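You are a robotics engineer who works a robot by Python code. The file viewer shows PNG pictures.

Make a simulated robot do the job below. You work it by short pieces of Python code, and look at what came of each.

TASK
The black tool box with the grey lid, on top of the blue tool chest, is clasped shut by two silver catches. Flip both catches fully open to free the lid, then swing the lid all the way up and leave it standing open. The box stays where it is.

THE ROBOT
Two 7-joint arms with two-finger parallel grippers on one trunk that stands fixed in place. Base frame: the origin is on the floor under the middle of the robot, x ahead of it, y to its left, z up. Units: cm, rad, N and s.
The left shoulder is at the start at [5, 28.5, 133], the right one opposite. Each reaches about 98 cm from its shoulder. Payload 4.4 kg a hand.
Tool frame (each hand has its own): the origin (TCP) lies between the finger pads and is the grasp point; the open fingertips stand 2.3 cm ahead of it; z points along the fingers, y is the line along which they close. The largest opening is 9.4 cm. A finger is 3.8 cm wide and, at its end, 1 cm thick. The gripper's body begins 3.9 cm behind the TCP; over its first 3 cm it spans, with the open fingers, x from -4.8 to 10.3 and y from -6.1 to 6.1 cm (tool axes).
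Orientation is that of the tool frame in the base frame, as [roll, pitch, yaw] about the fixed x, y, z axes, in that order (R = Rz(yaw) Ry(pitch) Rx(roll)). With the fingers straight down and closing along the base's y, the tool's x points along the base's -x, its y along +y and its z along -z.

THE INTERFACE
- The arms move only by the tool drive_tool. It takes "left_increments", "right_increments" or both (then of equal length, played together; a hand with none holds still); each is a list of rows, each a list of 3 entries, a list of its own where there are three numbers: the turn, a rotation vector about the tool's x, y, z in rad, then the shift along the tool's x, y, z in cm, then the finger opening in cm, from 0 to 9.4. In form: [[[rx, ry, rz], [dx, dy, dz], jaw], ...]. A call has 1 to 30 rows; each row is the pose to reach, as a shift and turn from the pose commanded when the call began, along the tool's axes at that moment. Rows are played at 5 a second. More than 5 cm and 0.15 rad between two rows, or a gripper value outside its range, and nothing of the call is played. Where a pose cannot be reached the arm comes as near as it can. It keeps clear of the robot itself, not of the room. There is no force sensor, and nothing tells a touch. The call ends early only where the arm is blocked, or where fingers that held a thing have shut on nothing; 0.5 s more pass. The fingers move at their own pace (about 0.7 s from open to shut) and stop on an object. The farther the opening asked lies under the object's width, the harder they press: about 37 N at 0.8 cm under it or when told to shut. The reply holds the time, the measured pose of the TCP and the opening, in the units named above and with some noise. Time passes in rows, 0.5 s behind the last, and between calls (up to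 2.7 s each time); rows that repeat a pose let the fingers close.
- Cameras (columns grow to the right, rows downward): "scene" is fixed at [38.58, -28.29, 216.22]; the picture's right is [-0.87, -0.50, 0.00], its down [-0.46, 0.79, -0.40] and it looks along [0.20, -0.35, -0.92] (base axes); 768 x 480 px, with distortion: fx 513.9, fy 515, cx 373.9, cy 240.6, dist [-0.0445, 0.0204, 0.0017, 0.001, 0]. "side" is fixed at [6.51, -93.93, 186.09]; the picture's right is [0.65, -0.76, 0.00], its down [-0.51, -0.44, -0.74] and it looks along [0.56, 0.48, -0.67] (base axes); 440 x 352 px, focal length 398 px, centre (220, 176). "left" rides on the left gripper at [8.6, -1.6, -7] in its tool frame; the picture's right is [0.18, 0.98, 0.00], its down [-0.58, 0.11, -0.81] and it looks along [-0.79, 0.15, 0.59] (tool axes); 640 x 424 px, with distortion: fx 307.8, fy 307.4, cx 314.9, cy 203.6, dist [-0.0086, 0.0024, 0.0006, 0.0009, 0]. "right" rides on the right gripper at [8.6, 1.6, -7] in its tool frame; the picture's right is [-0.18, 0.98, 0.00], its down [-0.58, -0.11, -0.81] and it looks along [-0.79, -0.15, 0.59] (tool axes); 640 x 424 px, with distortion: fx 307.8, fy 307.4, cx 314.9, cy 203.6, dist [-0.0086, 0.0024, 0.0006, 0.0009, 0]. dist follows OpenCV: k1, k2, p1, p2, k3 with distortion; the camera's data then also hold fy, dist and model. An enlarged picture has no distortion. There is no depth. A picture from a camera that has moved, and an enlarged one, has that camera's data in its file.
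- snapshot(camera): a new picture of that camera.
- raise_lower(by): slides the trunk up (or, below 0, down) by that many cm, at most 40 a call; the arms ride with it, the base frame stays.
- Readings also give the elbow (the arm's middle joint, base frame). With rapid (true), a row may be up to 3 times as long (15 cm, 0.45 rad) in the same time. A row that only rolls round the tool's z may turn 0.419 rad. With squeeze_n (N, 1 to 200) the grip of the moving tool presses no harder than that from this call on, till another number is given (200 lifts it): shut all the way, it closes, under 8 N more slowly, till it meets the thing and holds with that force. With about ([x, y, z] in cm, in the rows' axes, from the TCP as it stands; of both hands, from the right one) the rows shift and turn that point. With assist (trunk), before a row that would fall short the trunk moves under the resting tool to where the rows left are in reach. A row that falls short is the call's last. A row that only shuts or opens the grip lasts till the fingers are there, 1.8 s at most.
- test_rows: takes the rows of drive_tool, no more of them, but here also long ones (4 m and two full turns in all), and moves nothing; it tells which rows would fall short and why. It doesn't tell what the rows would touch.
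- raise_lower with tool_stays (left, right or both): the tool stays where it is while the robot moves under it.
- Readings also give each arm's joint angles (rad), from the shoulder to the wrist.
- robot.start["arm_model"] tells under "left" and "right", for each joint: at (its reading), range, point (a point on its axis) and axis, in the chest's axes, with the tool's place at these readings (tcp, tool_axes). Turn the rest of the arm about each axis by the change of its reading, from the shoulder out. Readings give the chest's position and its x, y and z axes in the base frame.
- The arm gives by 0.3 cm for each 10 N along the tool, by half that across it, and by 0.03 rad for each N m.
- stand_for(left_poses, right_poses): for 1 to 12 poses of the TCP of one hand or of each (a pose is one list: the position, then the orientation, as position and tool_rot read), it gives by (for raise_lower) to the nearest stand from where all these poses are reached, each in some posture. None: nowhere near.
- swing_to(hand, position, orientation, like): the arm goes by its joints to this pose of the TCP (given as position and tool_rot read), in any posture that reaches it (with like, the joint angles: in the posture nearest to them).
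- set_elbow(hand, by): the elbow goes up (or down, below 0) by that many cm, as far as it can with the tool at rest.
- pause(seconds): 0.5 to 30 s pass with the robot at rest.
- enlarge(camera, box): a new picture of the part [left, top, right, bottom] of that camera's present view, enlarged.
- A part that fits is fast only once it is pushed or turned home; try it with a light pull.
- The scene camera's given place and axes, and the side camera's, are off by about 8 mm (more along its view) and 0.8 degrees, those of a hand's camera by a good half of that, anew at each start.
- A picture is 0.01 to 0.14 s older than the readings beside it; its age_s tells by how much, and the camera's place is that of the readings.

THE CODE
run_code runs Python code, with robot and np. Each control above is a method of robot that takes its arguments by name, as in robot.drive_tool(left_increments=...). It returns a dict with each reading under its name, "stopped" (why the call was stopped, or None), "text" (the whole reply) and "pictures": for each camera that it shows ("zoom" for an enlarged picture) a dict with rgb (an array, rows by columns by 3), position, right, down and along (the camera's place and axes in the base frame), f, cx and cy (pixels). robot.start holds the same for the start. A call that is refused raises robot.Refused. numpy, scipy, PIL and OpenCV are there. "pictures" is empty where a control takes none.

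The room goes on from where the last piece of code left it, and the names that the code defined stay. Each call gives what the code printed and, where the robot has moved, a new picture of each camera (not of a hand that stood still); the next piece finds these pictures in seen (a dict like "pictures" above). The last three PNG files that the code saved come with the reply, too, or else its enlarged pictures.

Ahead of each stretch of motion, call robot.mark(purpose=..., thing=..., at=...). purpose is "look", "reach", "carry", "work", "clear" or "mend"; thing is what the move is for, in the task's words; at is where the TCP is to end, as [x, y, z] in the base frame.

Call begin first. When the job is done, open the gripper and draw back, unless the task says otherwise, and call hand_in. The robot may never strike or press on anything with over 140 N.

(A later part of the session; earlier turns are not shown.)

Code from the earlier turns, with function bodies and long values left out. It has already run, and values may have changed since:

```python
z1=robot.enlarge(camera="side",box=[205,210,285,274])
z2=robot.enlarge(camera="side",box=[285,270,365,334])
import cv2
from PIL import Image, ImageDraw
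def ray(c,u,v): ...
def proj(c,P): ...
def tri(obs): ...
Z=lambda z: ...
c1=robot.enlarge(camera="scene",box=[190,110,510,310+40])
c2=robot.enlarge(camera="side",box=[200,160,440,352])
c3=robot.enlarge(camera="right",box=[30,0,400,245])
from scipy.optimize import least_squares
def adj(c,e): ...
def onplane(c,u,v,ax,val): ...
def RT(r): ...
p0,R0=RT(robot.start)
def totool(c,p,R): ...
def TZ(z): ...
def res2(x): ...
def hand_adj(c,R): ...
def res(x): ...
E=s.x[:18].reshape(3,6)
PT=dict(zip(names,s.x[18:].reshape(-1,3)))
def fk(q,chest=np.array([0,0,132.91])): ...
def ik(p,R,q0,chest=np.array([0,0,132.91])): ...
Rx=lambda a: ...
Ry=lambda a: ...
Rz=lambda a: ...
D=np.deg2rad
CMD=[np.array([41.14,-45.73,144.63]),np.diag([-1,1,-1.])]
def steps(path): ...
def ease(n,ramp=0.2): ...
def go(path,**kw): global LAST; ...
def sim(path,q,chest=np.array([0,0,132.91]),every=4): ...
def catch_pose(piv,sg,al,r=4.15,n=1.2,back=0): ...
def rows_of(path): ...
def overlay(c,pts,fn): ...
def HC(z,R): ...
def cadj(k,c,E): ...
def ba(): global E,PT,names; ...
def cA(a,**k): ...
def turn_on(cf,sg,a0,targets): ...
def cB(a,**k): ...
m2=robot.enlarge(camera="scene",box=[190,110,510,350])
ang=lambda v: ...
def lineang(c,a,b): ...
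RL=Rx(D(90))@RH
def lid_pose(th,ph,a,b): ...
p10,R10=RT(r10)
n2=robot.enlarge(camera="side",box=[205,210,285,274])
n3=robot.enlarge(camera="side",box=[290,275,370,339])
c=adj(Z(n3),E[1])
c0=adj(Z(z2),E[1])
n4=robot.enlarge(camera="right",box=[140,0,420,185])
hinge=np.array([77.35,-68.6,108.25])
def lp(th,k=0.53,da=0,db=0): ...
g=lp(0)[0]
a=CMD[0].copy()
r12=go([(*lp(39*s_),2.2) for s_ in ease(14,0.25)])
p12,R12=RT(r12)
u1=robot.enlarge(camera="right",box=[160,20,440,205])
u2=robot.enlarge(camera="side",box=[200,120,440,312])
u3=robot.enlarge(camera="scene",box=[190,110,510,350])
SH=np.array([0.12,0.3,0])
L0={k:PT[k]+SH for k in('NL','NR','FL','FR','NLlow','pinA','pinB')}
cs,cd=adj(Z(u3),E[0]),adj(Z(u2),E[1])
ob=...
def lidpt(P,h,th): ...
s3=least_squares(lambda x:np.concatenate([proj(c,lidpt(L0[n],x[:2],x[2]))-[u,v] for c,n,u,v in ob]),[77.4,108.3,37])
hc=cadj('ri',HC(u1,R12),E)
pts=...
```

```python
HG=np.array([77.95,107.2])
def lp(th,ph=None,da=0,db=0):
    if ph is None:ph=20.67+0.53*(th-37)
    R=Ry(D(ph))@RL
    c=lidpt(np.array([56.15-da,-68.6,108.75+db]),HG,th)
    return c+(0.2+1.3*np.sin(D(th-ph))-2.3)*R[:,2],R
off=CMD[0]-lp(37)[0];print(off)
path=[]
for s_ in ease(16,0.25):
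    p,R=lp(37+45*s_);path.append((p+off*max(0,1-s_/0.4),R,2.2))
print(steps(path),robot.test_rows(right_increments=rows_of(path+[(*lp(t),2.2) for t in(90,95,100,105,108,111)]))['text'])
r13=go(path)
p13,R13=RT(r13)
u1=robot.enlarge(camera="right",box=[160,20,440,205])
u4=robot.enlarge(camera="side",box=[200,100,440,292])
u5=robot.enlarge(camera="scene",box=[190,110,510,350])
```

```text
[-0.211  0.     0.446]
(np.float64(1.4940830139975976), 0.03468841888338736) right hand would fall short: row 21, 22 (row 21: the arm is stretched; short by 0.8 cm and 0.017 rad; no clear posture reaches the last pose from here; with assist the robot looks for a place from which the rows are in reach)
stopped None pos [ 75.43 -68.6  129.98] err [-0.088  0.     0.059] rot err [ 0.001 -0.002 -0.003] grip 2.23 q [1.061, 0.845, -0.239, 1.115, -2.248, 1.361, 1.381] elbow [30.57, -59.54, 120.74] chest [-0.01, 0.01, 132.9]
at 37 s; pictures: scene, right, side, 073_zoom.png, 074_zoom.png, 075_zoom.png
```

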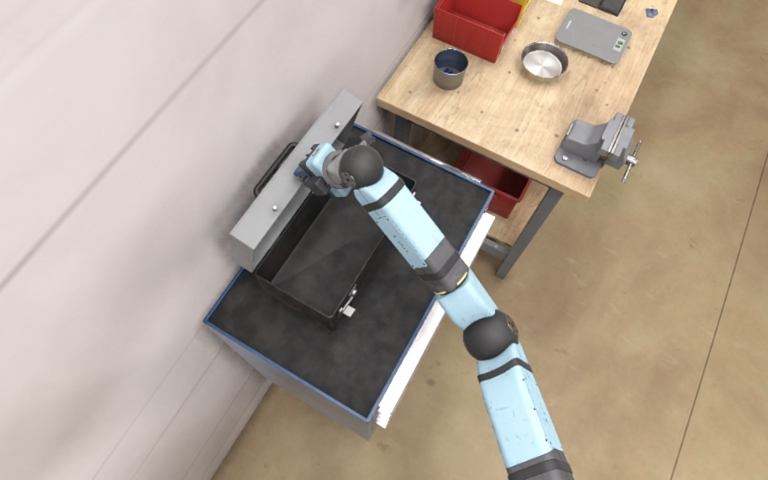

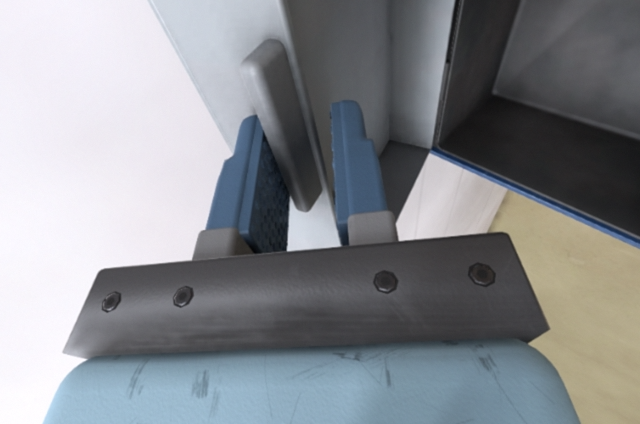

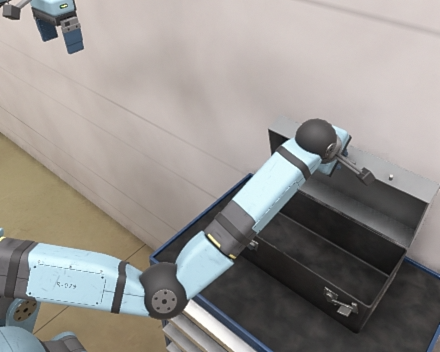

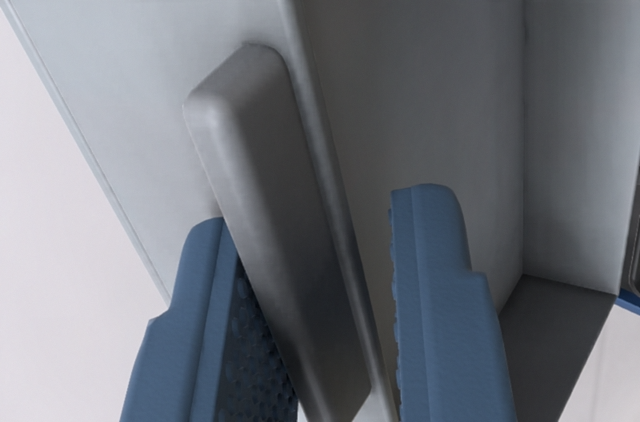

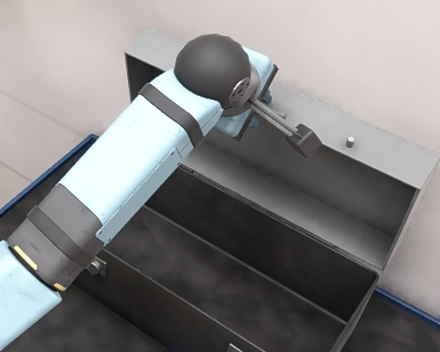

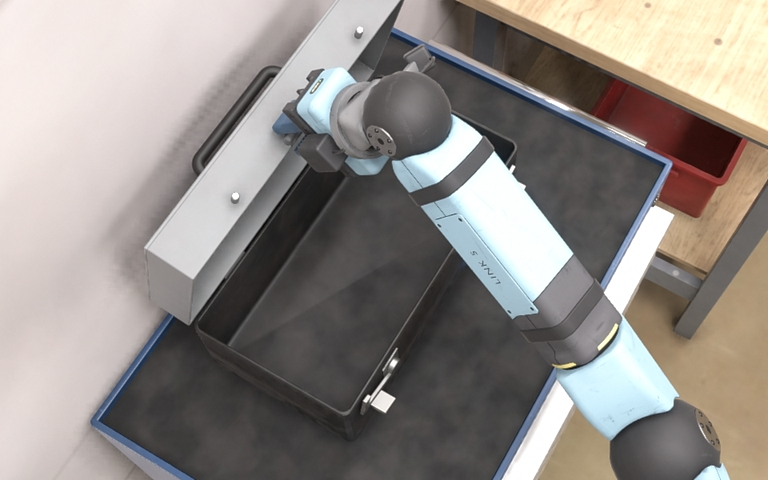

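```python
v1=robot.enlarge(camera="scene",box=[270,265,390,340])
v2=robot.enlarge(camera="side",box=[310,255,420,343])
v3=robot.enlarge(camera="scene",box=[210,195,350,283])
cs,cd=adj(Z(u5),E[0]),adj(Z(u4),E[1])
ob=[(cs,'NL',145,248),(cs,'FL',150,300),(cs,'NLlow',193,279),(cs,'pinA',235,196),(cs,'pinB',359,30),
(cd,'NL',148,27),(cd,'NLlow',124,52),(cd,'pinB',351,140),(cd,'NRlow',421,189)]
def lidpt2(P,x):return lidpt(P,HG,x[2])+[x[0],x[3],x[1]]
s4=least_squares(lambda x:np.concatenate([proj(c,lidpt2(L0[n],x))-[u,v] for c,n,u,v in ob]),[0,0,80,0])
print(s4.x,np.round(s4.fun,1))
```

```text
[ 3.054  0.453 74.09  -0.065] [-0.5  0.4  0.2 -0.2 -0.   1.   0.7  0.4 -1.  -0.4 -1.4 -0.6  0.5  0.
  0.6 -1.1  1.2  1.7]
at 37 s; pictures: 077_zoom.png, 078_zoom.png, 079_zoom.png
```

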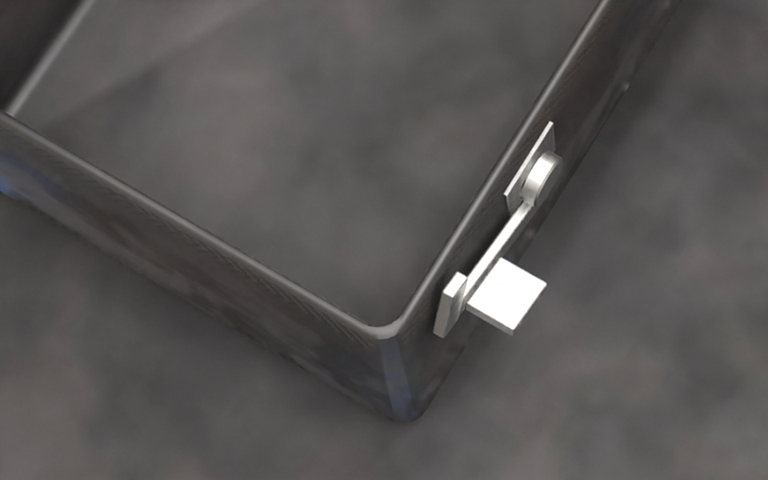

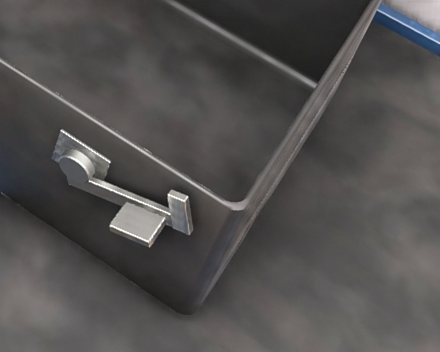

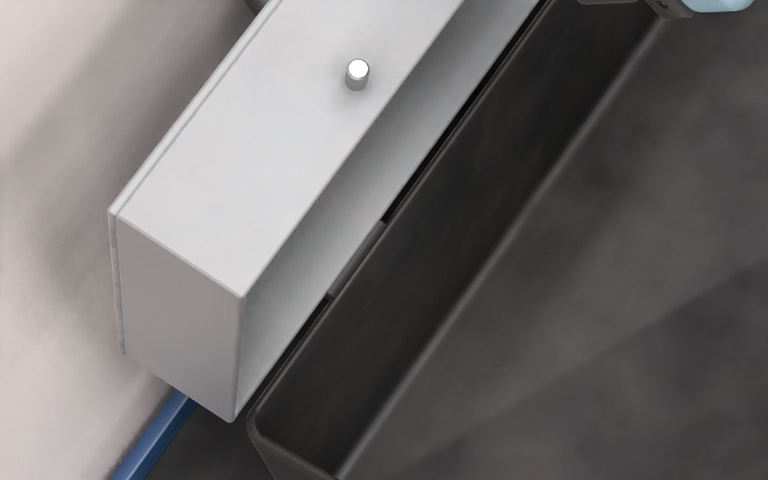

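```python
def crop(c,box,s=4):
    return Image.fromarray(np.array(c['rgb']).astype('uint8')).crop(box).resize(((box[2]-box[0])*s,(box[3]-box[1])*s),Image.BICUBIC)
im=Image.new('RGB',(1440,520))
for i,z in enumerate((m2,u3,u5)):im.paste(crop(Z(z),(320,340,440,470)),(480*i,0))
im.save('o1.png')
def blob(c,box,thr=215):
    a=np.array(c['rgb']).astype(float).mean(2)[box[1]:box[3],box[0]:box[2]]
    m=cv2.morphologyEx((a>thr).astype('uint8'),cv2.MORPH_OPEN,np.ones((7,7),'uint8'))
    ys,xs=np.nonzero(m);return xs.mean()+box[0],ys.mean()+box[1],len(xs)
for z in (m2,u3,u5):
    b=blob(Z(z),(365,385,440,440),185);print(b,onplane(adj(Z(z),E[0]),b[0],b[1],2,105.2))
for c,uv in[(Z(n3),(143,140)),(Z(v2),(62,130))]:print('plateB',onplane(adj(c,E[1]),*uv,2,105.8))
for c,uv in[(Z(n3),(265,305)),(Z(v2),(149,243))]:print('tabB',onplane(adj(c,E[1]),*uv,2,105.6))
for c,uv in[(Z(u2),(217,326))]:print('plateB 35',onplane(adj(c,E[1]),*uv,2,105.8))
print('bot NL now',onplane(adj(Z(v1),E[0]),405,420,2,95.8),'bot NR',onplane(adj(Z(v2),E[1]),188,314,2,95.8))
print('rim NL',onplane(adj(Z(v1),E[0]),385,332,2,108.3),'rim FL',onplane(adj(Z(v3),E[0]),250,425,2,108.3),'rim NR',onplane(adj(Z(v2),E[1]),237,207,2,108.3))
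print('rimFL tri',tri([(adj(Z(v3),E[0]),250,425),(cadj('ri',HC(seen['right'],R13),E),434,144)]))
```

```text
(np.float64(387.09726688102893), np.float64(403.96945337620576), 1244) [ 58.632 -53.872 105.2  ]
(np.float64(409.58775510204083), np.float64(416.0448979591837), 245) [ 55.74  -53.939 105.2  ]
(np.float64(382.652), np.float64(401.072), 250) [ 59.237 -53.909 105.2  ]
plateB [ 56.567 -79.181 105.8  ]
plateB [ 60.878 -79.138 105.8  ]
tabB [ 53.577 -86.311 105.6  ]
tabB [ 57.87  -86.194 105.6  ]
plateB 35 [ 57.489 -79.242 105.8  ]
bot NL now [ 61.652 -49.965  95.8  ] bot NR [ 61.511 -89.095  95.8  ]
rim NL [ 61.484 -49.99  108.3  ] rim FL [ 81.382 -50.145 108.3  ] rim NR [ 61.09  -89.054 108.3  ]
rimFL tri (array([ 81.755, -50.233, 108.069]), [0.26, 0.26])
at 37 s; pictures: o1.png
```

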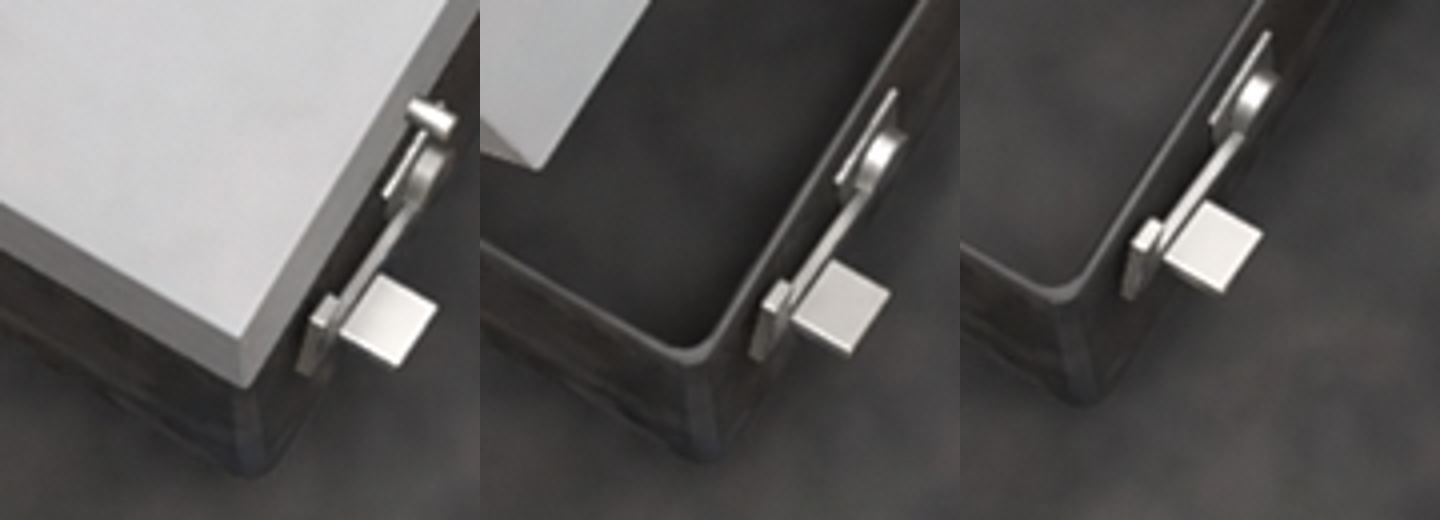

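```python
ob1=[(adj(Z(u3),E[0]),n,u,v) for n,u,v in[('NL',304,353),('NR',505,51),('FL',185,314),('FR',377,51),('NLlow',334,381),('pinA',383,305),('pinB',492,137)]]+[(adj(Z(u2),E[1]),n,u,v) for n,u,v in[('NL',68,79),('NR',368,244),('FR',391,215),('NLlow',54,115),('pinA',107,135),('pinB',270,230)]]
ob2=ob+[(adj(Z(v3),E[0]),n,u,v) for n,u,v in[('NL',108,210),('NLlow',242,297),('pinA',357,68),('FL',120,350)]]
def f(x):
    return np.concatenate([proj(c,lidpt(L0[n],x[:2],x[2])+[0.87,0,0])-[u,v] for c,n,u,v in ob1]+[proj(c,lidpt(L0[n],x[:2],x[3])+[4.3,0,0])-[u,v] for c,n,u,v in ob2])
s5=least_squares(f,[77.5,108.4,35,74],loss='soft_l1');print(s5.x,np.abs(s5.fun).max())
H=s5.x[:2];th2=s5.x[3]
x1=robot.enlarge(camera="right",box=[200,30,400,162])
hc=cadj('ri',HC(x1,R13),E)
im=Image.fromarray(np.array(hc['rgb']).astype('uint8')).resize((1280,844));d=ImageDraw.Draw(im)
for nm,(x,z) in dict(topfront=(56.7,113.65),botfront=(56.7,108.35),liptop=(55.3,109.35),lipbot=(55.3,108.55),liproot=(56.7,109.35)).items():
    for y in np.arange(-73.1,-66,1.15):
        u,v=2*proj(hc,lidpt(np.array([x,y,z]),H,th2)+[4.3,0,0]);d.ellipse([u-3,v-3,u+3,v+3],fill=(255,0,0))
    print(nm,R13.T@(lidpt(np.array([x,-68.6,z]),H,th2)+[4.3,0,0]-CMD[0]))
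im.save('o1.png')
x2=robot.enlarge(camera="scene",box=[270,140,350,190])
Image.fromarray(np.array(Z(x2)['rgb']).astype('uint8')).save('o2.png')
x3=robot.enlarge(camera="side",box=[310,120,390,184])
Image.fromarray(np.array(Z(x3)['rgb']).astype('uint8')).save('o3.png')
```

```text
[ 77.875 108.347  34.976  73.666] 2.7359451299741977
topfront [-0.019 -4.223  3.97 ]
botfront [-0.001  0.402  1.38 ]
liptop [-0.004 -1.155  0.647]
lipbot [-0.002 -0.457  0.256]
liproot [-0.004 -0.471  1.869]
at 37 s; pictures: o1.png, o2.png, o3.png
```

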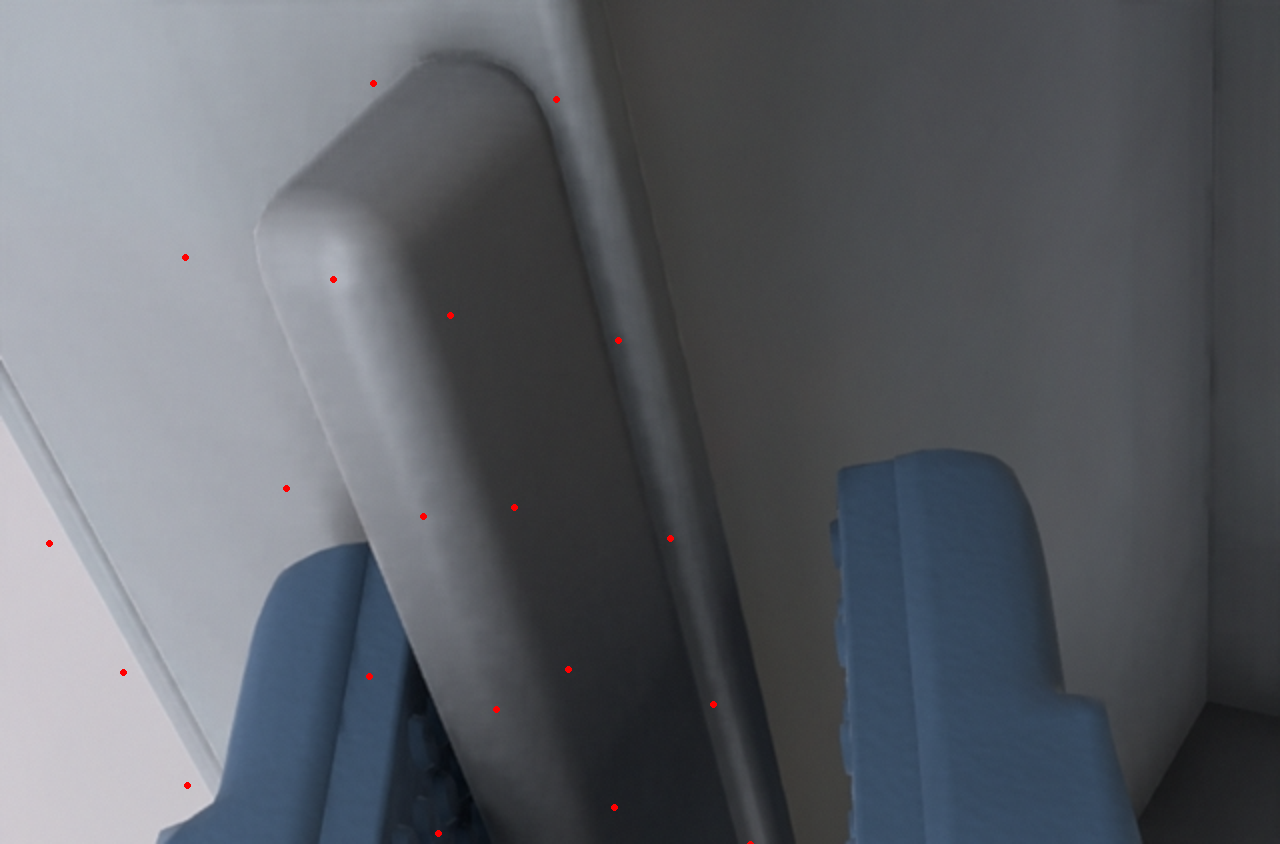

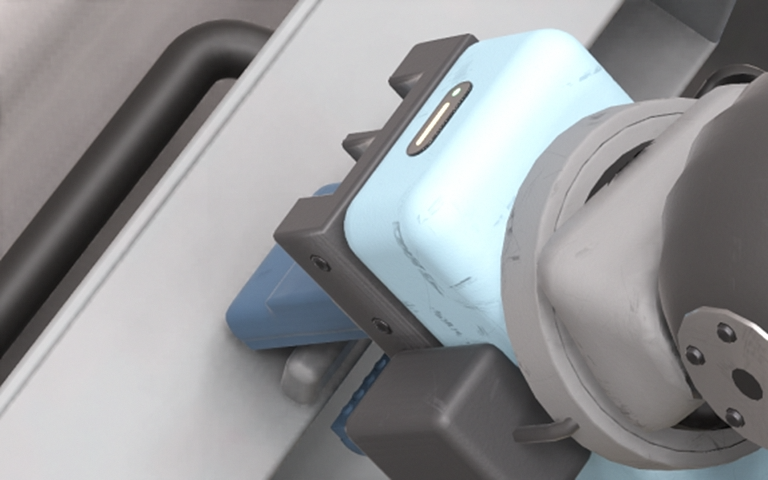

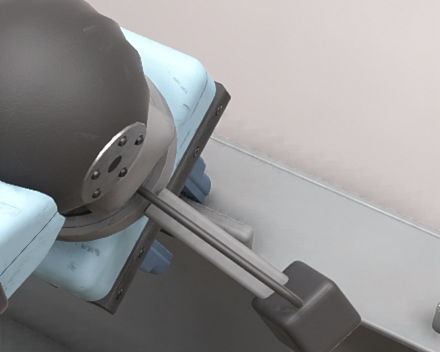

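```python
def fp(Hn,th,ph,w,a=21.55,y=-68.6,bu=None):
    # pose from the upper fingertip's inner edge at lid coordinates (a,bu)
    if bu is None:bu=1.0+(22.5-a)*np.tan(D(th-ph))
    R=Ry(D(ph))@RL
    tip=np.array([Hn[0],y,Hn[1]])+Ry(D(th))@np.array([-a,0,bu])
    return tip-2.3*R[:,2]+w/2*R[:,1],R
Hn=np.array([82.17,108.35])
ph0=20.67+0.53*45
print(fp(Hn,73.67,ph0,2.2,a=21.1)[0],CMD[0])
path=[]
for s_ in ease(18,0.2):
    th=73.67+(10-73.67)*s_
    dl=(73.67-ph0)*(1-s_)**2
    a=21.1+0.5*min(1,s_/0.06);w=2.2+(1.5-2.2)*s_
    bu=1.78+(1.35-1.78)*s_
    path.append((*fp(Hn,th,th-dl,w,a=a,bu=bu),w))
print(steps(path),robot.test_rows(right_increments=rows_of(path))['text'])
robot.mark(purpose="mend",thing="tool box (slid back; lower the lid to pull it to its place)",at=path[-1][0].round(1).tolist())
r14=go(path)
p14,R14=RT(r14)
y1=robot.enlarge(camera="right",box=[160,20,440,205])
y2=robot.enlarge(camera="side",box=[200,160,440,352])
y3=robot.enlarge(camera="scene",box=[320,215,450,296])
```

```text
[ 75.535 -68.6   129.928] [ 75.518 -68.6   129.921]
(np.float64(1.8131219813597572), 0.06656409186638733) every row is in reach
stopped None pos [ 58.74 -68.72 113.09] err [ 0.003 -0.12  -0.001] rot err [-0.001  0.002 -0.003] grip 1.45 q [0.014, 0.71, 0.466, 1.681, -1.974, 0.642, 1.112] elbow [7.14, -56.85, 101.82] chest [-0.0, -0.04, 132.92]
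at 41 s; pictures: scene, right, side, 085_zoom.png, 086_zoom.png, 087_zoom.png
```

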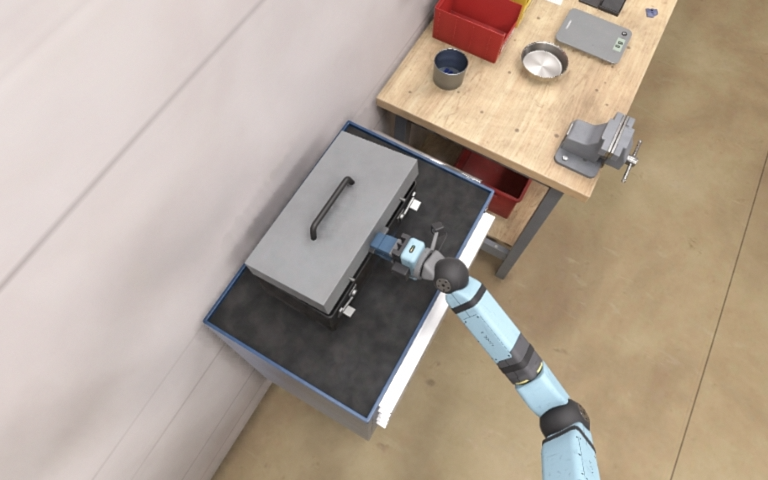

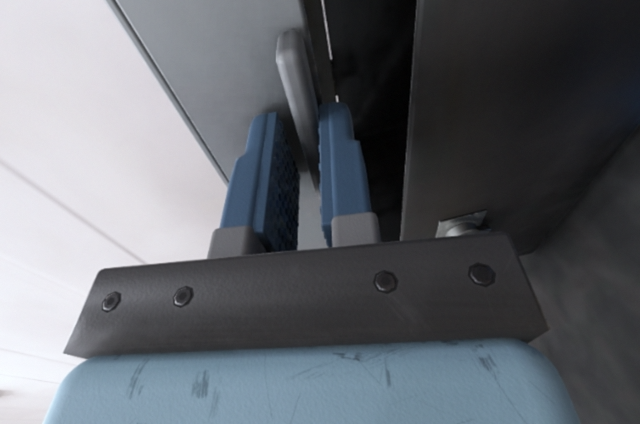

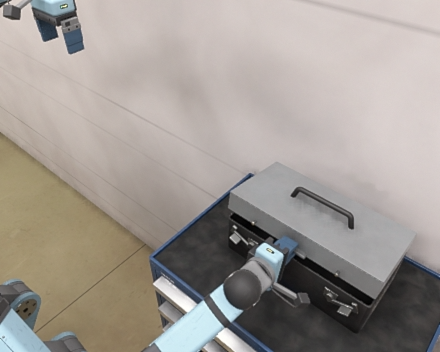

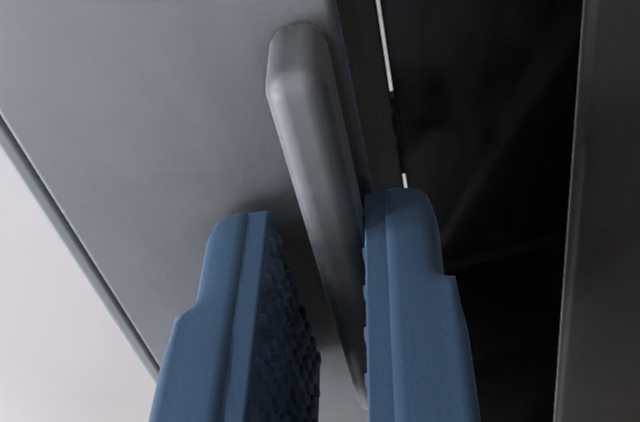

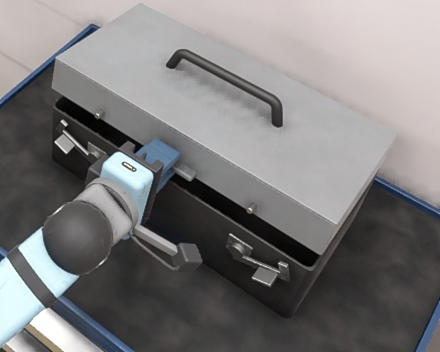

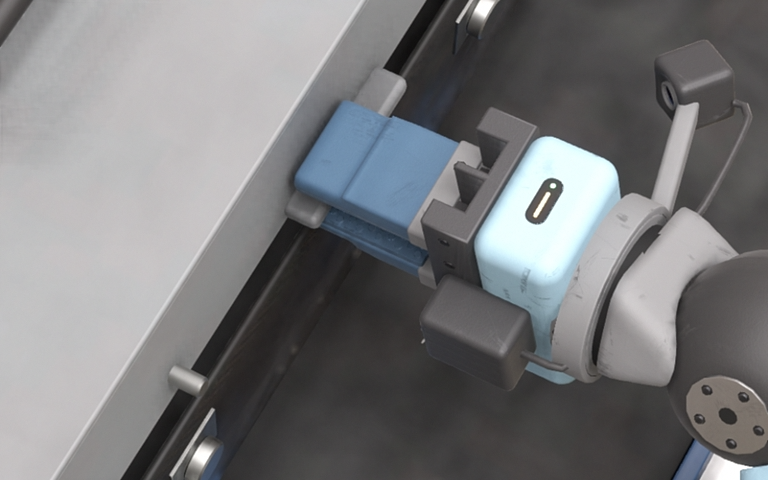

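```python
def tc(z,r):
    p,R=RT(r);c=totool(Z(z),p,R);c['position']=np.array([8.6,1.6,-7.]);return adj(c,E[2])
c=tc(y1,r14)
print('root',onplane(c,300,24,0,4.4),'tip',onplane(c,297,85,0,4.35),'topedge',onplane(c,0,115,1,-4.3),onplane(c,155,370,1,-4.3))
pp,Rp=CMD[0].copy(),CMD[1].copy()
dv=np.array([-4.4,-0.3,0])
robot.mark(purpose="mend",thing="tool box (pull back to its place)",at=(pp+dv).round(1).tolist())
r15=go([(pp,Rp,0)],squeeze_n=25)
if 0.4<r15['right_grip_width']<1.2:
    r16=go([(pp+dv*s_,Rp,0) for s_ in ease(9,0.3)])
    y4=robot.enlarge(camera="right",box=[160,20,440,205])
    y5=robot.enlarge(camera="scene",box=[190,110,510,350])
    y6=robot.enlarge(camera="side",box=[285,270,365,334])
```

```text
root [4.4   0.301 2.768] tip [4.35  0.32  1.275] topedge [ 4.046 -4.3    2.612] [-1.558 -4.3    2.431]
stopped None pos [ 58.76 -68.77 113.09] err [ 0.023 -0.17  -0.001] rot err [ 0.001  0.003 -0.002] grip 0.77 q [0.016, 0.712, 0.466, 1.681, -1.976, 0.644, 1.115] elbow [7.18, -56.6, 101.93] chest [0.01, -0.02, 132.92]
stopped None pos [ 54.52 -69.07 113.04] err [ 0.183 -0.17  -0.051] rot err [ 0.002 -0.003 -0.   ] grip 0.77 q [-0.103, 0.691, 0.569, 1.763, -1.92, 0.658, 1.087] elbow [3.4, -56.27, 101.21] chest [0.07, -0.03, 132.96]
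at 44 s; pictures: scene, right, side, 091_zoom.png, 092_zoom.png, 093_zoom.png
```

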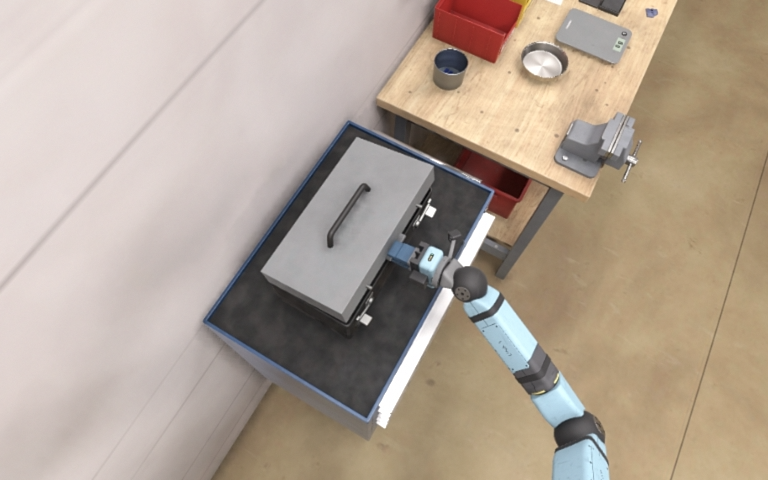

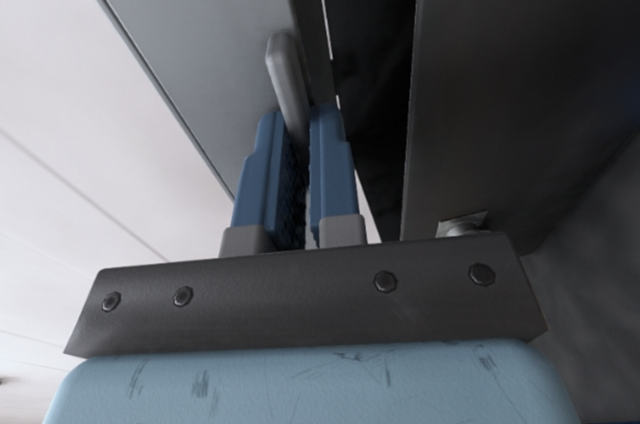

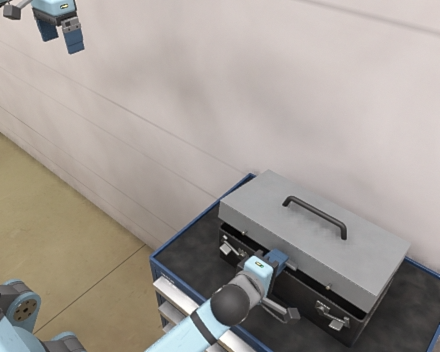

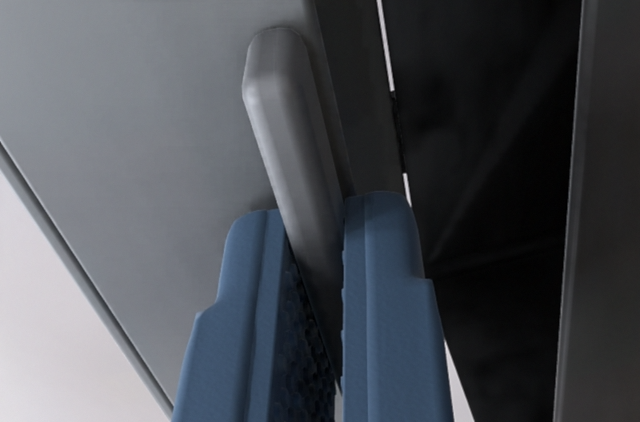

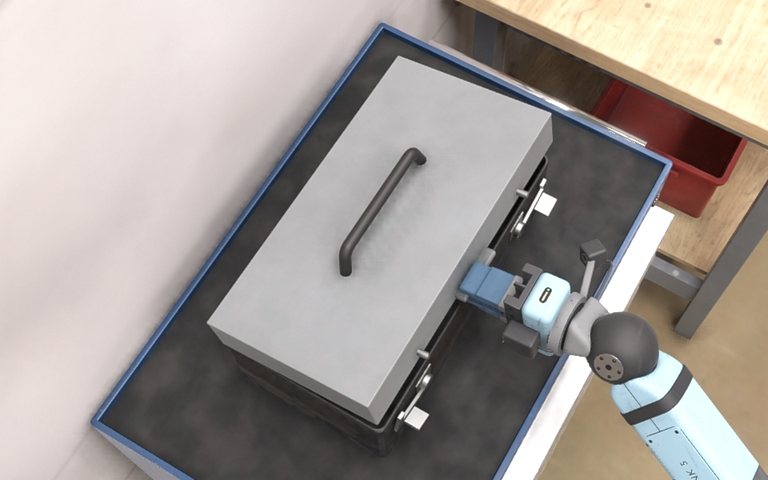

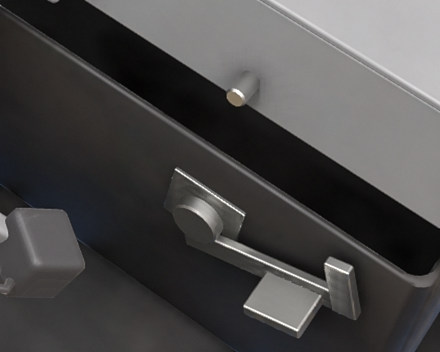

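```python
now=onplane(adj(Z(y6),E[1]),177,169,2,105.8);orig=onplane(adj(Z(z2),E[1]),176,173,2,105.8);print(now,now-orig)
Hn=np.array([82.17-(60.878-now[0]),108.35]);print(Hn)
YL=-68.9
def phi(th):
    return th if th<38 else 38+20*np.tanh((th-38)/20)
path=[]
for s_ in ease(24,0.18):
    th=10+70*s_;dl=th-phi(th)
    path.append((*fp(Hn,th,phi(th),1.45,a=21.7,y=YL,bu=1.6),1.45))
    print(round(th,1),round(dl,1),'a_low',round(21.7-1.45*np.sin(D(dl)),2),end=' | ')
ext=[(*fp(Hn,t,phi(t),3.0,a=21.65,y=YL),3.0) for t in(90,95,100,103,106,109,112)]
print();print(CMD[0],path[0][0],steps(path),robot.test_rows(right_increments=rows_of(path[::2]+ext))['text'])
sim(path[::4]+ext,r16['right_joint angles'],every=1)
```

```text
[ 56.679 -79.416 105.8  ] [0.184 0.061 0.   ]
[ 77.971 108.35 ]
10.4 0.0 a_low 21.7 | 11.6 0.0 a_low 21.7 | 13.7 0.0 a_low 21.7 | 16.6 0.0 a_low 21.7 | 20.1 0.0 a_low 21.7 | 23.7 0.0 a_low 21.7 | 27.2 0.0 a_low 21.7 | 30.8 0.0 a_low 21.7 | 34.3 0.0 a_low 21.7 | 37.9 0.0 a_low 21.7 | 41.4 0.0 a_low 21.7 | 45.0 0.3 a_low 21.69 | 48.6 0.9 a_low 21.68 | 52.1 2.0 a_low 21.65 | 55.7 3.5 a_low 21.61 | 59.2 5.5 a_low 21.56 | 62.8 7.9 a_low 21.5 | 66.3 10.5 a_low 21.43 | 69.9 13.5 a_low 21.36 | 73.4 16.5 a_low 21.29 | 76.3 19.1 a_low 21.22 | 78.4 21.1 a_low 21.18 | 79.6 22.2 a_low 21.15 | 80.0 22.6 a_low 21.14 | 
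[ 54.337 -68.9   113.091] [ 54.524 -68.9   113.548] (np.float64(1.488872987462027), 0.06200511816295647) right hand would fall short: row 19 (row 19: the arm is stretched; short by 1.3 cm and 0.0 rad; no clear posture reaches the last pose from here; with assist the robot looks for a place from which the rows are in reach)
0 [ 54.524 -68.9   113.548] [-0.098  0.701  0.57   1.77  -1.936  0.673  1.112] 0.0 elbow [  3.599 -56.428 101.506]
1 [ 55.738 -68.9   117.432] [-0.039  0.832  0.528  1.781 -2.049  0.865  1.335] 0.0 elbow [  5.663 -60.217 105.311]
2 [ 58.648 -68.9   122.612] [ 0.16   1.042  0.337  1.703 -2.043  1.117  1.514] 0.0 elbow [ 10.16  -65.098 112.857]
3 [ 62.721 -68.9   126.887] [ 0.606  1.055  0.023  1.523 -2.079  1.435  1.518] 0.0 elbow [ 18.421 -65.068 117.074]
4 [ 67.546 -68.9   129.841] [ 0.944  0.956 -0.177  1.305 -2.184  1.606  1.454] 0.0 elbow [ 26.022 -62.602 120.133]
5 [ 72.529 -68.9   131.35 ] [ 1.151  0.856 -0.286  1.085 -2.275  1.619  1.381] 0.0 elbow [ 31.319 -59.841 123.258]
6 [ 77.011 -68.9   131.146] [ 1.286  0.767 -0.353  0.867 -2.342  1.558  1.309] 0.0 elbow [ 35.004 -57.155 126.07 ]
7 [ 79.002 -68.9   130.924] [ 1.348  0.725 -0.379  0.752 -2.369  1.516  1.271] 0.0 elbow [ 36.559 -55.788 127.669]
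8 [ 80.978 -68.9   130.516] [ 1.416  0.678 -0.404  0.615 -2.395  1.461  1.226] 0.0 elbow [ 38.09  -54.236 129.62 ]
9 [ 82.153 -68.9   130.182] [ 1.465  0.646 -0.418  0.514 -2.411  1.42   1.193] 0.0 elbow [ 39.024 -53.143 131.12 ]
10 [ 83.317 -68.9   129.779] [ 1.527  0.608 -0.434  0.382 -2.428  1.365  1.149] 0.0 elbow [ 40.01  -51.789 133.181]
11 [ 84.467 -68.9   129.307] [ 1.653  0.54  -0.458  0.118 -2.453  1.255  1.059] 0.1 elbow [ 41.209 -49.335 137.701]
12 [ 85.603 -68.9   128.765] [ 1.653  0.529 -0.458  0.098 -2.454  1.224  1.057] 0.92 elbow [ 41.437 -48.929 137.717]
at 44 s; pictures: scene, side
```

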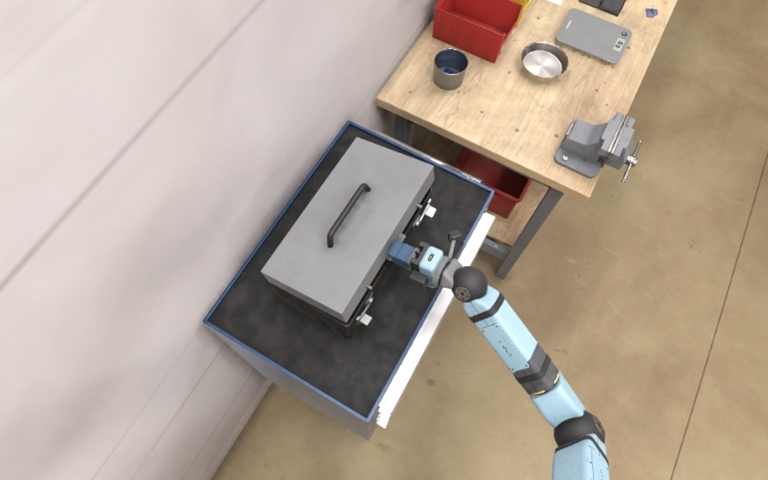

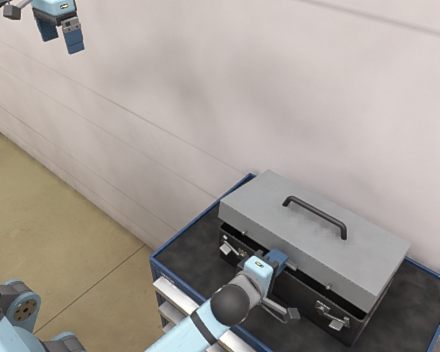

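```python
robot.mark(purpose="work",thing="grey lid",at=ext[3][0].round(1).tolist())
path[0]=(CMD[0]+[0.15,0,0.25],CMD[1],1.45)
r17=go(path)
p17,R17=RT(r17)
a1=robot.enlarge(camera="right",box=[160,20,440,205])
a2=robot.enlarge(camera="scene",box=[190,110,510,350])
a3=robot.enlarge(camera="side",box=[285,270,365,334])
```

```text
stopped None pos [ 73.87 -68.86 131.54] err [-0.059  0.04  -0.005] rot err [-0.004 -0.002  0.001] grip 1.5 q [1.216, 0.873, -0.408, 1.025, -2.217, 1.567, 1.388] elbow [31.43, -59.9, 125.27] chest [0.04, 0.05, 133.0]
at 49 s; pictures: scene, right, side, 098_zoom.png, 099_zoom.png, 100_zoom.png
```

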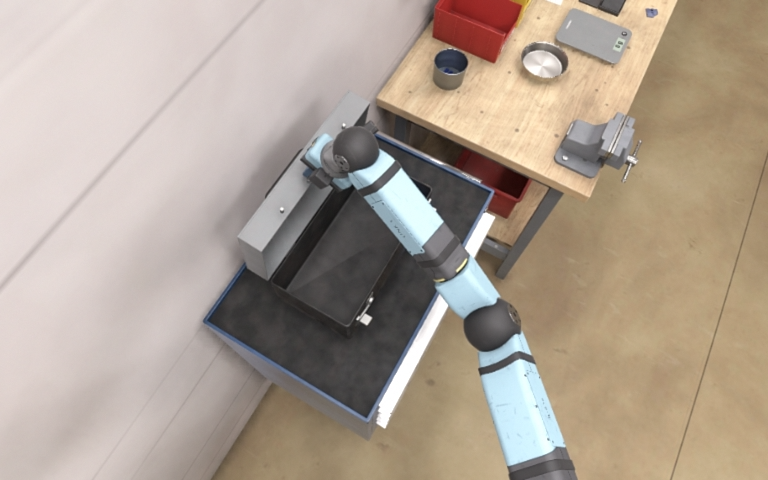

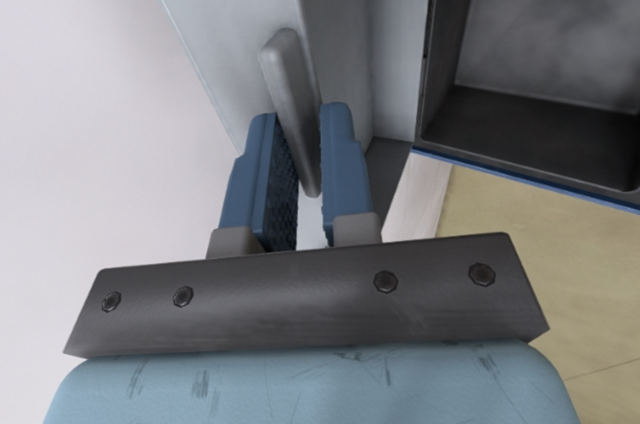

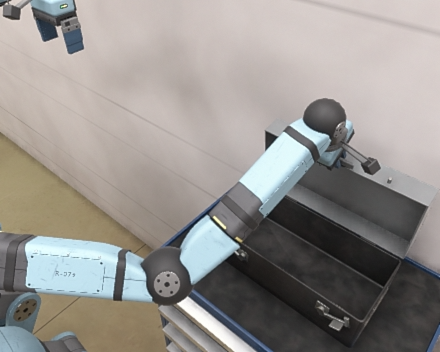

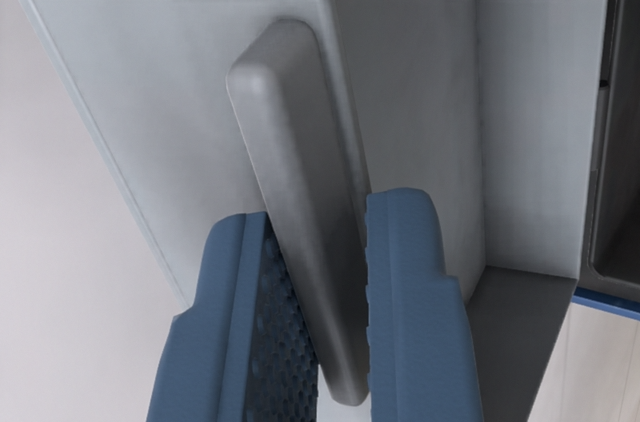

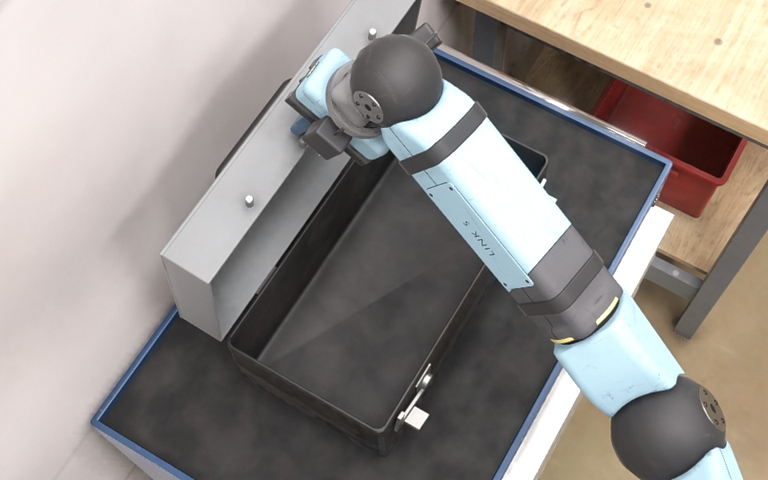

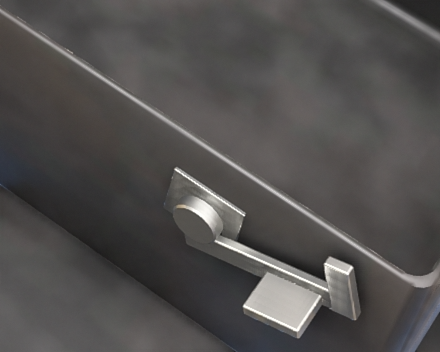

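```python
c=tc(a1,r17)
print('root',onplane(c,296,20,0,4.4),'tip',onplane(c,250,78,0,4.35))
SH2=np.array([0.1,-0.25,0])
def lidang(obs):
    s=least_squares(lambda x:np.concatenate([proj(c,lidpt(L0[n],H,x[0])+SH2)-[u,v] for c,n,u,v in obs]),[85]);return s.x[0],np.round(s.fun,1)
cs=adj(Z(a2),E[0])
th,rr=lidang([(cs,'NL',160,254),(cs,'NLlow',210,283),(cs,'pinA',249,199),(cs,'pinB',372,32)]);print(th,rr)
for nm,(x,z) in dict(botfront=(56.7,108.35),liptop=(55.3,109.35),lipbot=(55.3,108.55),liproot=(56.7,109.35)).items():
    print(nm,R17.T@(lidpt(np.array([x,-68.6,z]),H,th)+SH2-CMD[0]))
```

```text
root [4.4   0.258 2.851] tip [ 4.35  -0.29   1.621]
80.41173124022971 [-0.2 -0.  -1.5  1.1  1.1  0.3  0.4 -1.2]
botfront [-0.059  0.813  2.233]
liptop [-0.052 -0.656  1.338]
lipbot [-0.053  0.079  1.024]
liproot [-0.057 -0.107  2.625]
at 49 s; pictures: none, as the robot has not moved
```

```python
path=[]
for s_ in ease(13,0.25):
    th=80.6+(105-80.6)*s_;ph=phi(80)+(55-phi(80))*s_;w=1.45+(6-1.45)*s_
    a=21.7-0.17*min(1,s_/0.15)
    path.append((*fp(Hn,th,ph,w,a=a,y=YL),w))
print(CMD[0],path[0][0],robot.test_rows(right_increments=rows_of(path))['text'])
robot.mark(purpose="work",thing="grey lid",at=path[-1][0].round(1).tolist())
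r18=go(path)
p18,R18=RT(r18)
b1=robot.enlarge(camera="right",box=[130,10,450,222])
b2=robot.enlarge(camera="scene",box=[150,50,480,350])
b3=robot.enlarge(camera="side",box=[285,270,365,334])
```

```text
[ 73.929 -68.9   131.545] [ 74.033 -68.9   131.504] every row is in reach
stopped None pos [ 81.89 -68.92 128.77] err [ 0.041 -0.02   0.018] rot err [-0.004 -0.002 -0.002] grip 6.05 q [1.384, 0.705, -0.487, 0.635, -2.295, 1.367, 1.248] elbow [37.01, -55.06, 128.76] chest [0.06, 0.02, 133.0]
at 52 s; pictures: scene, right, side, 104_zoom.png, 105_zoom.png, 106_zoom.png
```

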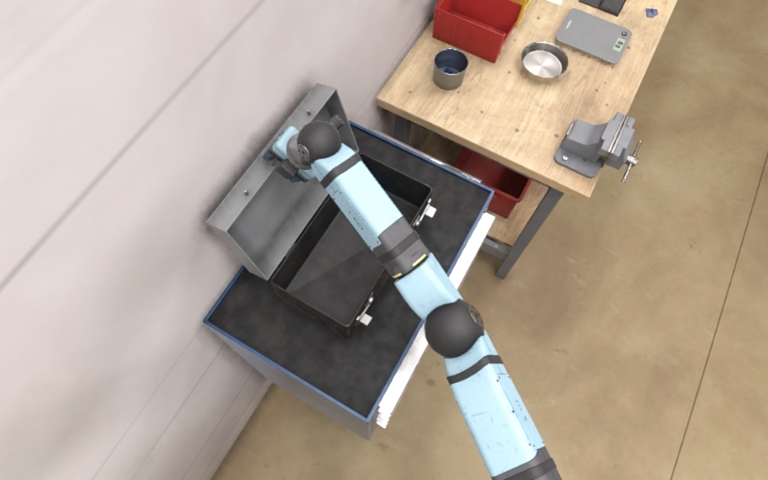

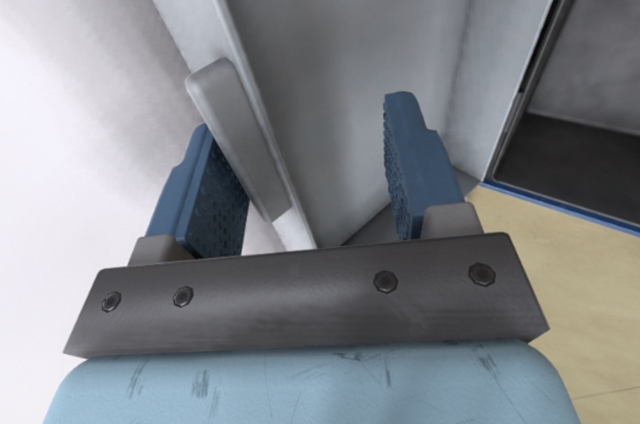

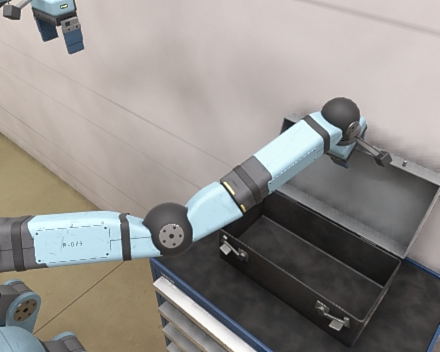

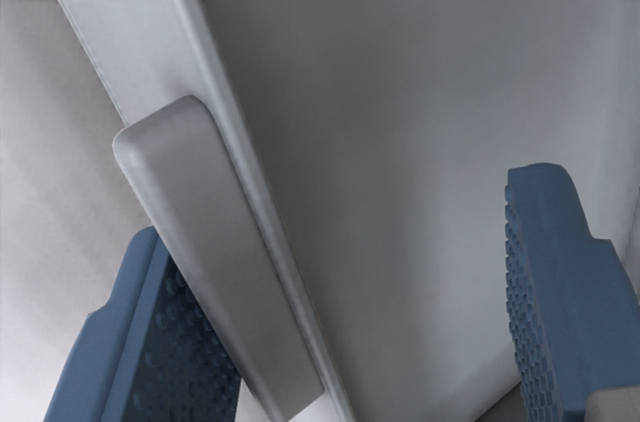

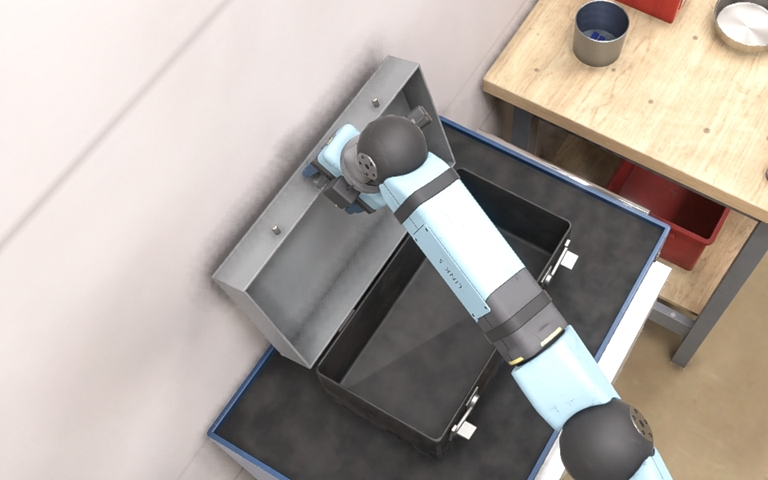

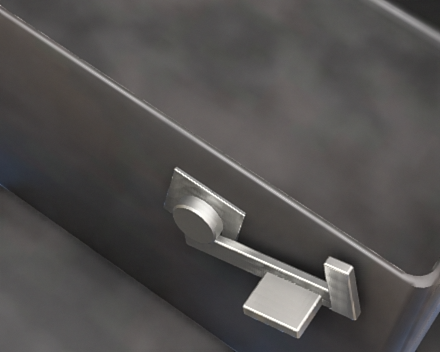

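```python
cs=adj(Z(b2),E[0])
th,rr=lidang([(cs,'NL',212,276),(cs,'NLlow',245,292),(cs,'pinA',274,229),(cs,'pinB',374,101),(cs,'NR',389,55),(cs,'NRlow',419,64)]);print(th,rr)
for nm,(x,z) in dict(botfront=(56.7,108.35),liptop=(55.3,109.35),lipbot=(55.3,108.55),liproot=(56.7,109.35),top=(56.7,113.7),handle=(67,118)).items():
    P=lidpt(np.array([x,-68.6,z]),H,th)+SH2;print(nm,P,R18.T@(P-CMD[0]))
c=tc(b1,r18)
print('root',onplane(c,196,98,0,4.4),'tip',onplane(c,120,143,0,4.35))
for ph in(55,52,48):
  for t in (108,111,114):
    print(ph,t,robot.test_rows(right_increments=rows_of([(*fp(Hn,t,ph,9.4,a=21.7,y=YL),9.4)]))['text'][:100])
```

```text
103.20955433784084 [-1.4  0.1 -1.8 -0.2  0.5 -2.5  0.1 -3.2  2.9 -1.2  2.5 -2.3]
botfront [ 82.816 -68.85  128.962] [-0.051 -0.912  0.384]
liptop [ 84.11  -68.85  130.096] [-0.05  -2.623  0.2  ]
lipbot [ 83.331 -68.85  130.279] [-0.047 -2.091 -0.398]
liproot [ 83.79  -68.85  128.733] [-0.054 -1.577  1.131]
top [ 88.025 -68.85  127.739] [-0.068 -4.471  4.379]
handle [ 89.857 -68.85  116.729] [-0.116  0.361 14.441]
root [ 4.4   -1.549  1.736] tip [ 4.35  -2.588  0.95 ]
55 108 every row is in reach
55 111 every row is in reach
55 114 every row is in reach
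52 108 every row is in reach
52 111 every row is in reach
52 114 every row is in reach
48 108 every row is in reach
48 111 every row is in reach
48 114 every row is in reach
at 52 s; pictures: scene, side
```

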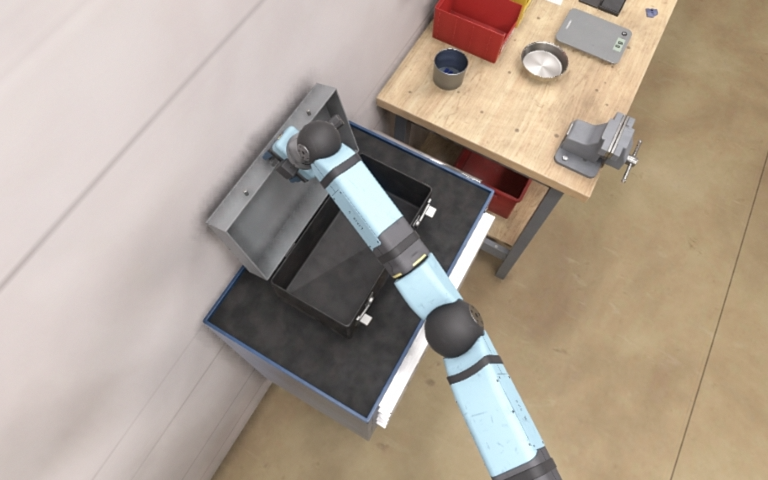

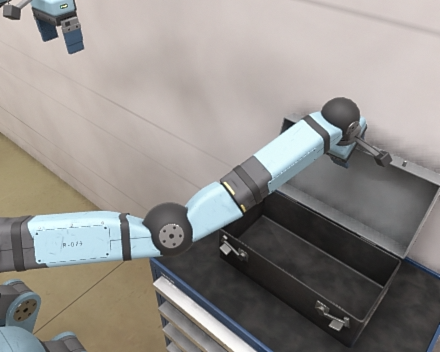

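```python
robot.mark(purpose="clear",thing="grey lid",at=CMD[0].round(1).tolist())
r19=go([(CMD[0].copy(),CMD[1].copy(),w) for w in(6.7,7.6,8.5,9.4)])
b4=robot.enlarge(camera="right",box=[130,10,450,222])
b5=robot.enlarge(camera="scene",box=[150,50,480,350])
b6=robot.enlarge(camera="side",box=[340,160,440,280])
print('handle L',tri([(adj(Z(c1),E[0]),358,265),(adj(Z(c2),E[1]),158,87),(cadj('ri',dict(Z(c3),Rt=R0),E),364,289)]))
print('handle R',tri([(adj(Z(c1),E[0]),424,168),(adj(Z(c2),E[1]),251,137)]))
```

```text
stopped None pos [ 81.9  -68.92 128.76] err [ 0.051 -0.02   0.008] rot err [-0.004 -0.002 -0.002] grip 9.39 q [1.386, 0.705, -0.489, 0.632, -2.295, 1.367, 1.246] elbow [37.54, -54.76, 128.67] chest [0.05, 0.03, 133.0]
handle L (array([ 67.176, -62.934, 116.339]), [0.08, 0.09, 0.06])
handle R (array([ 66.911, -76.425, 116.931]), [0.02, 0.02])
at 53 s; pictures: scene, right, side, 119_zoom.png, 120_zoom.png, 121_zoom.png
```

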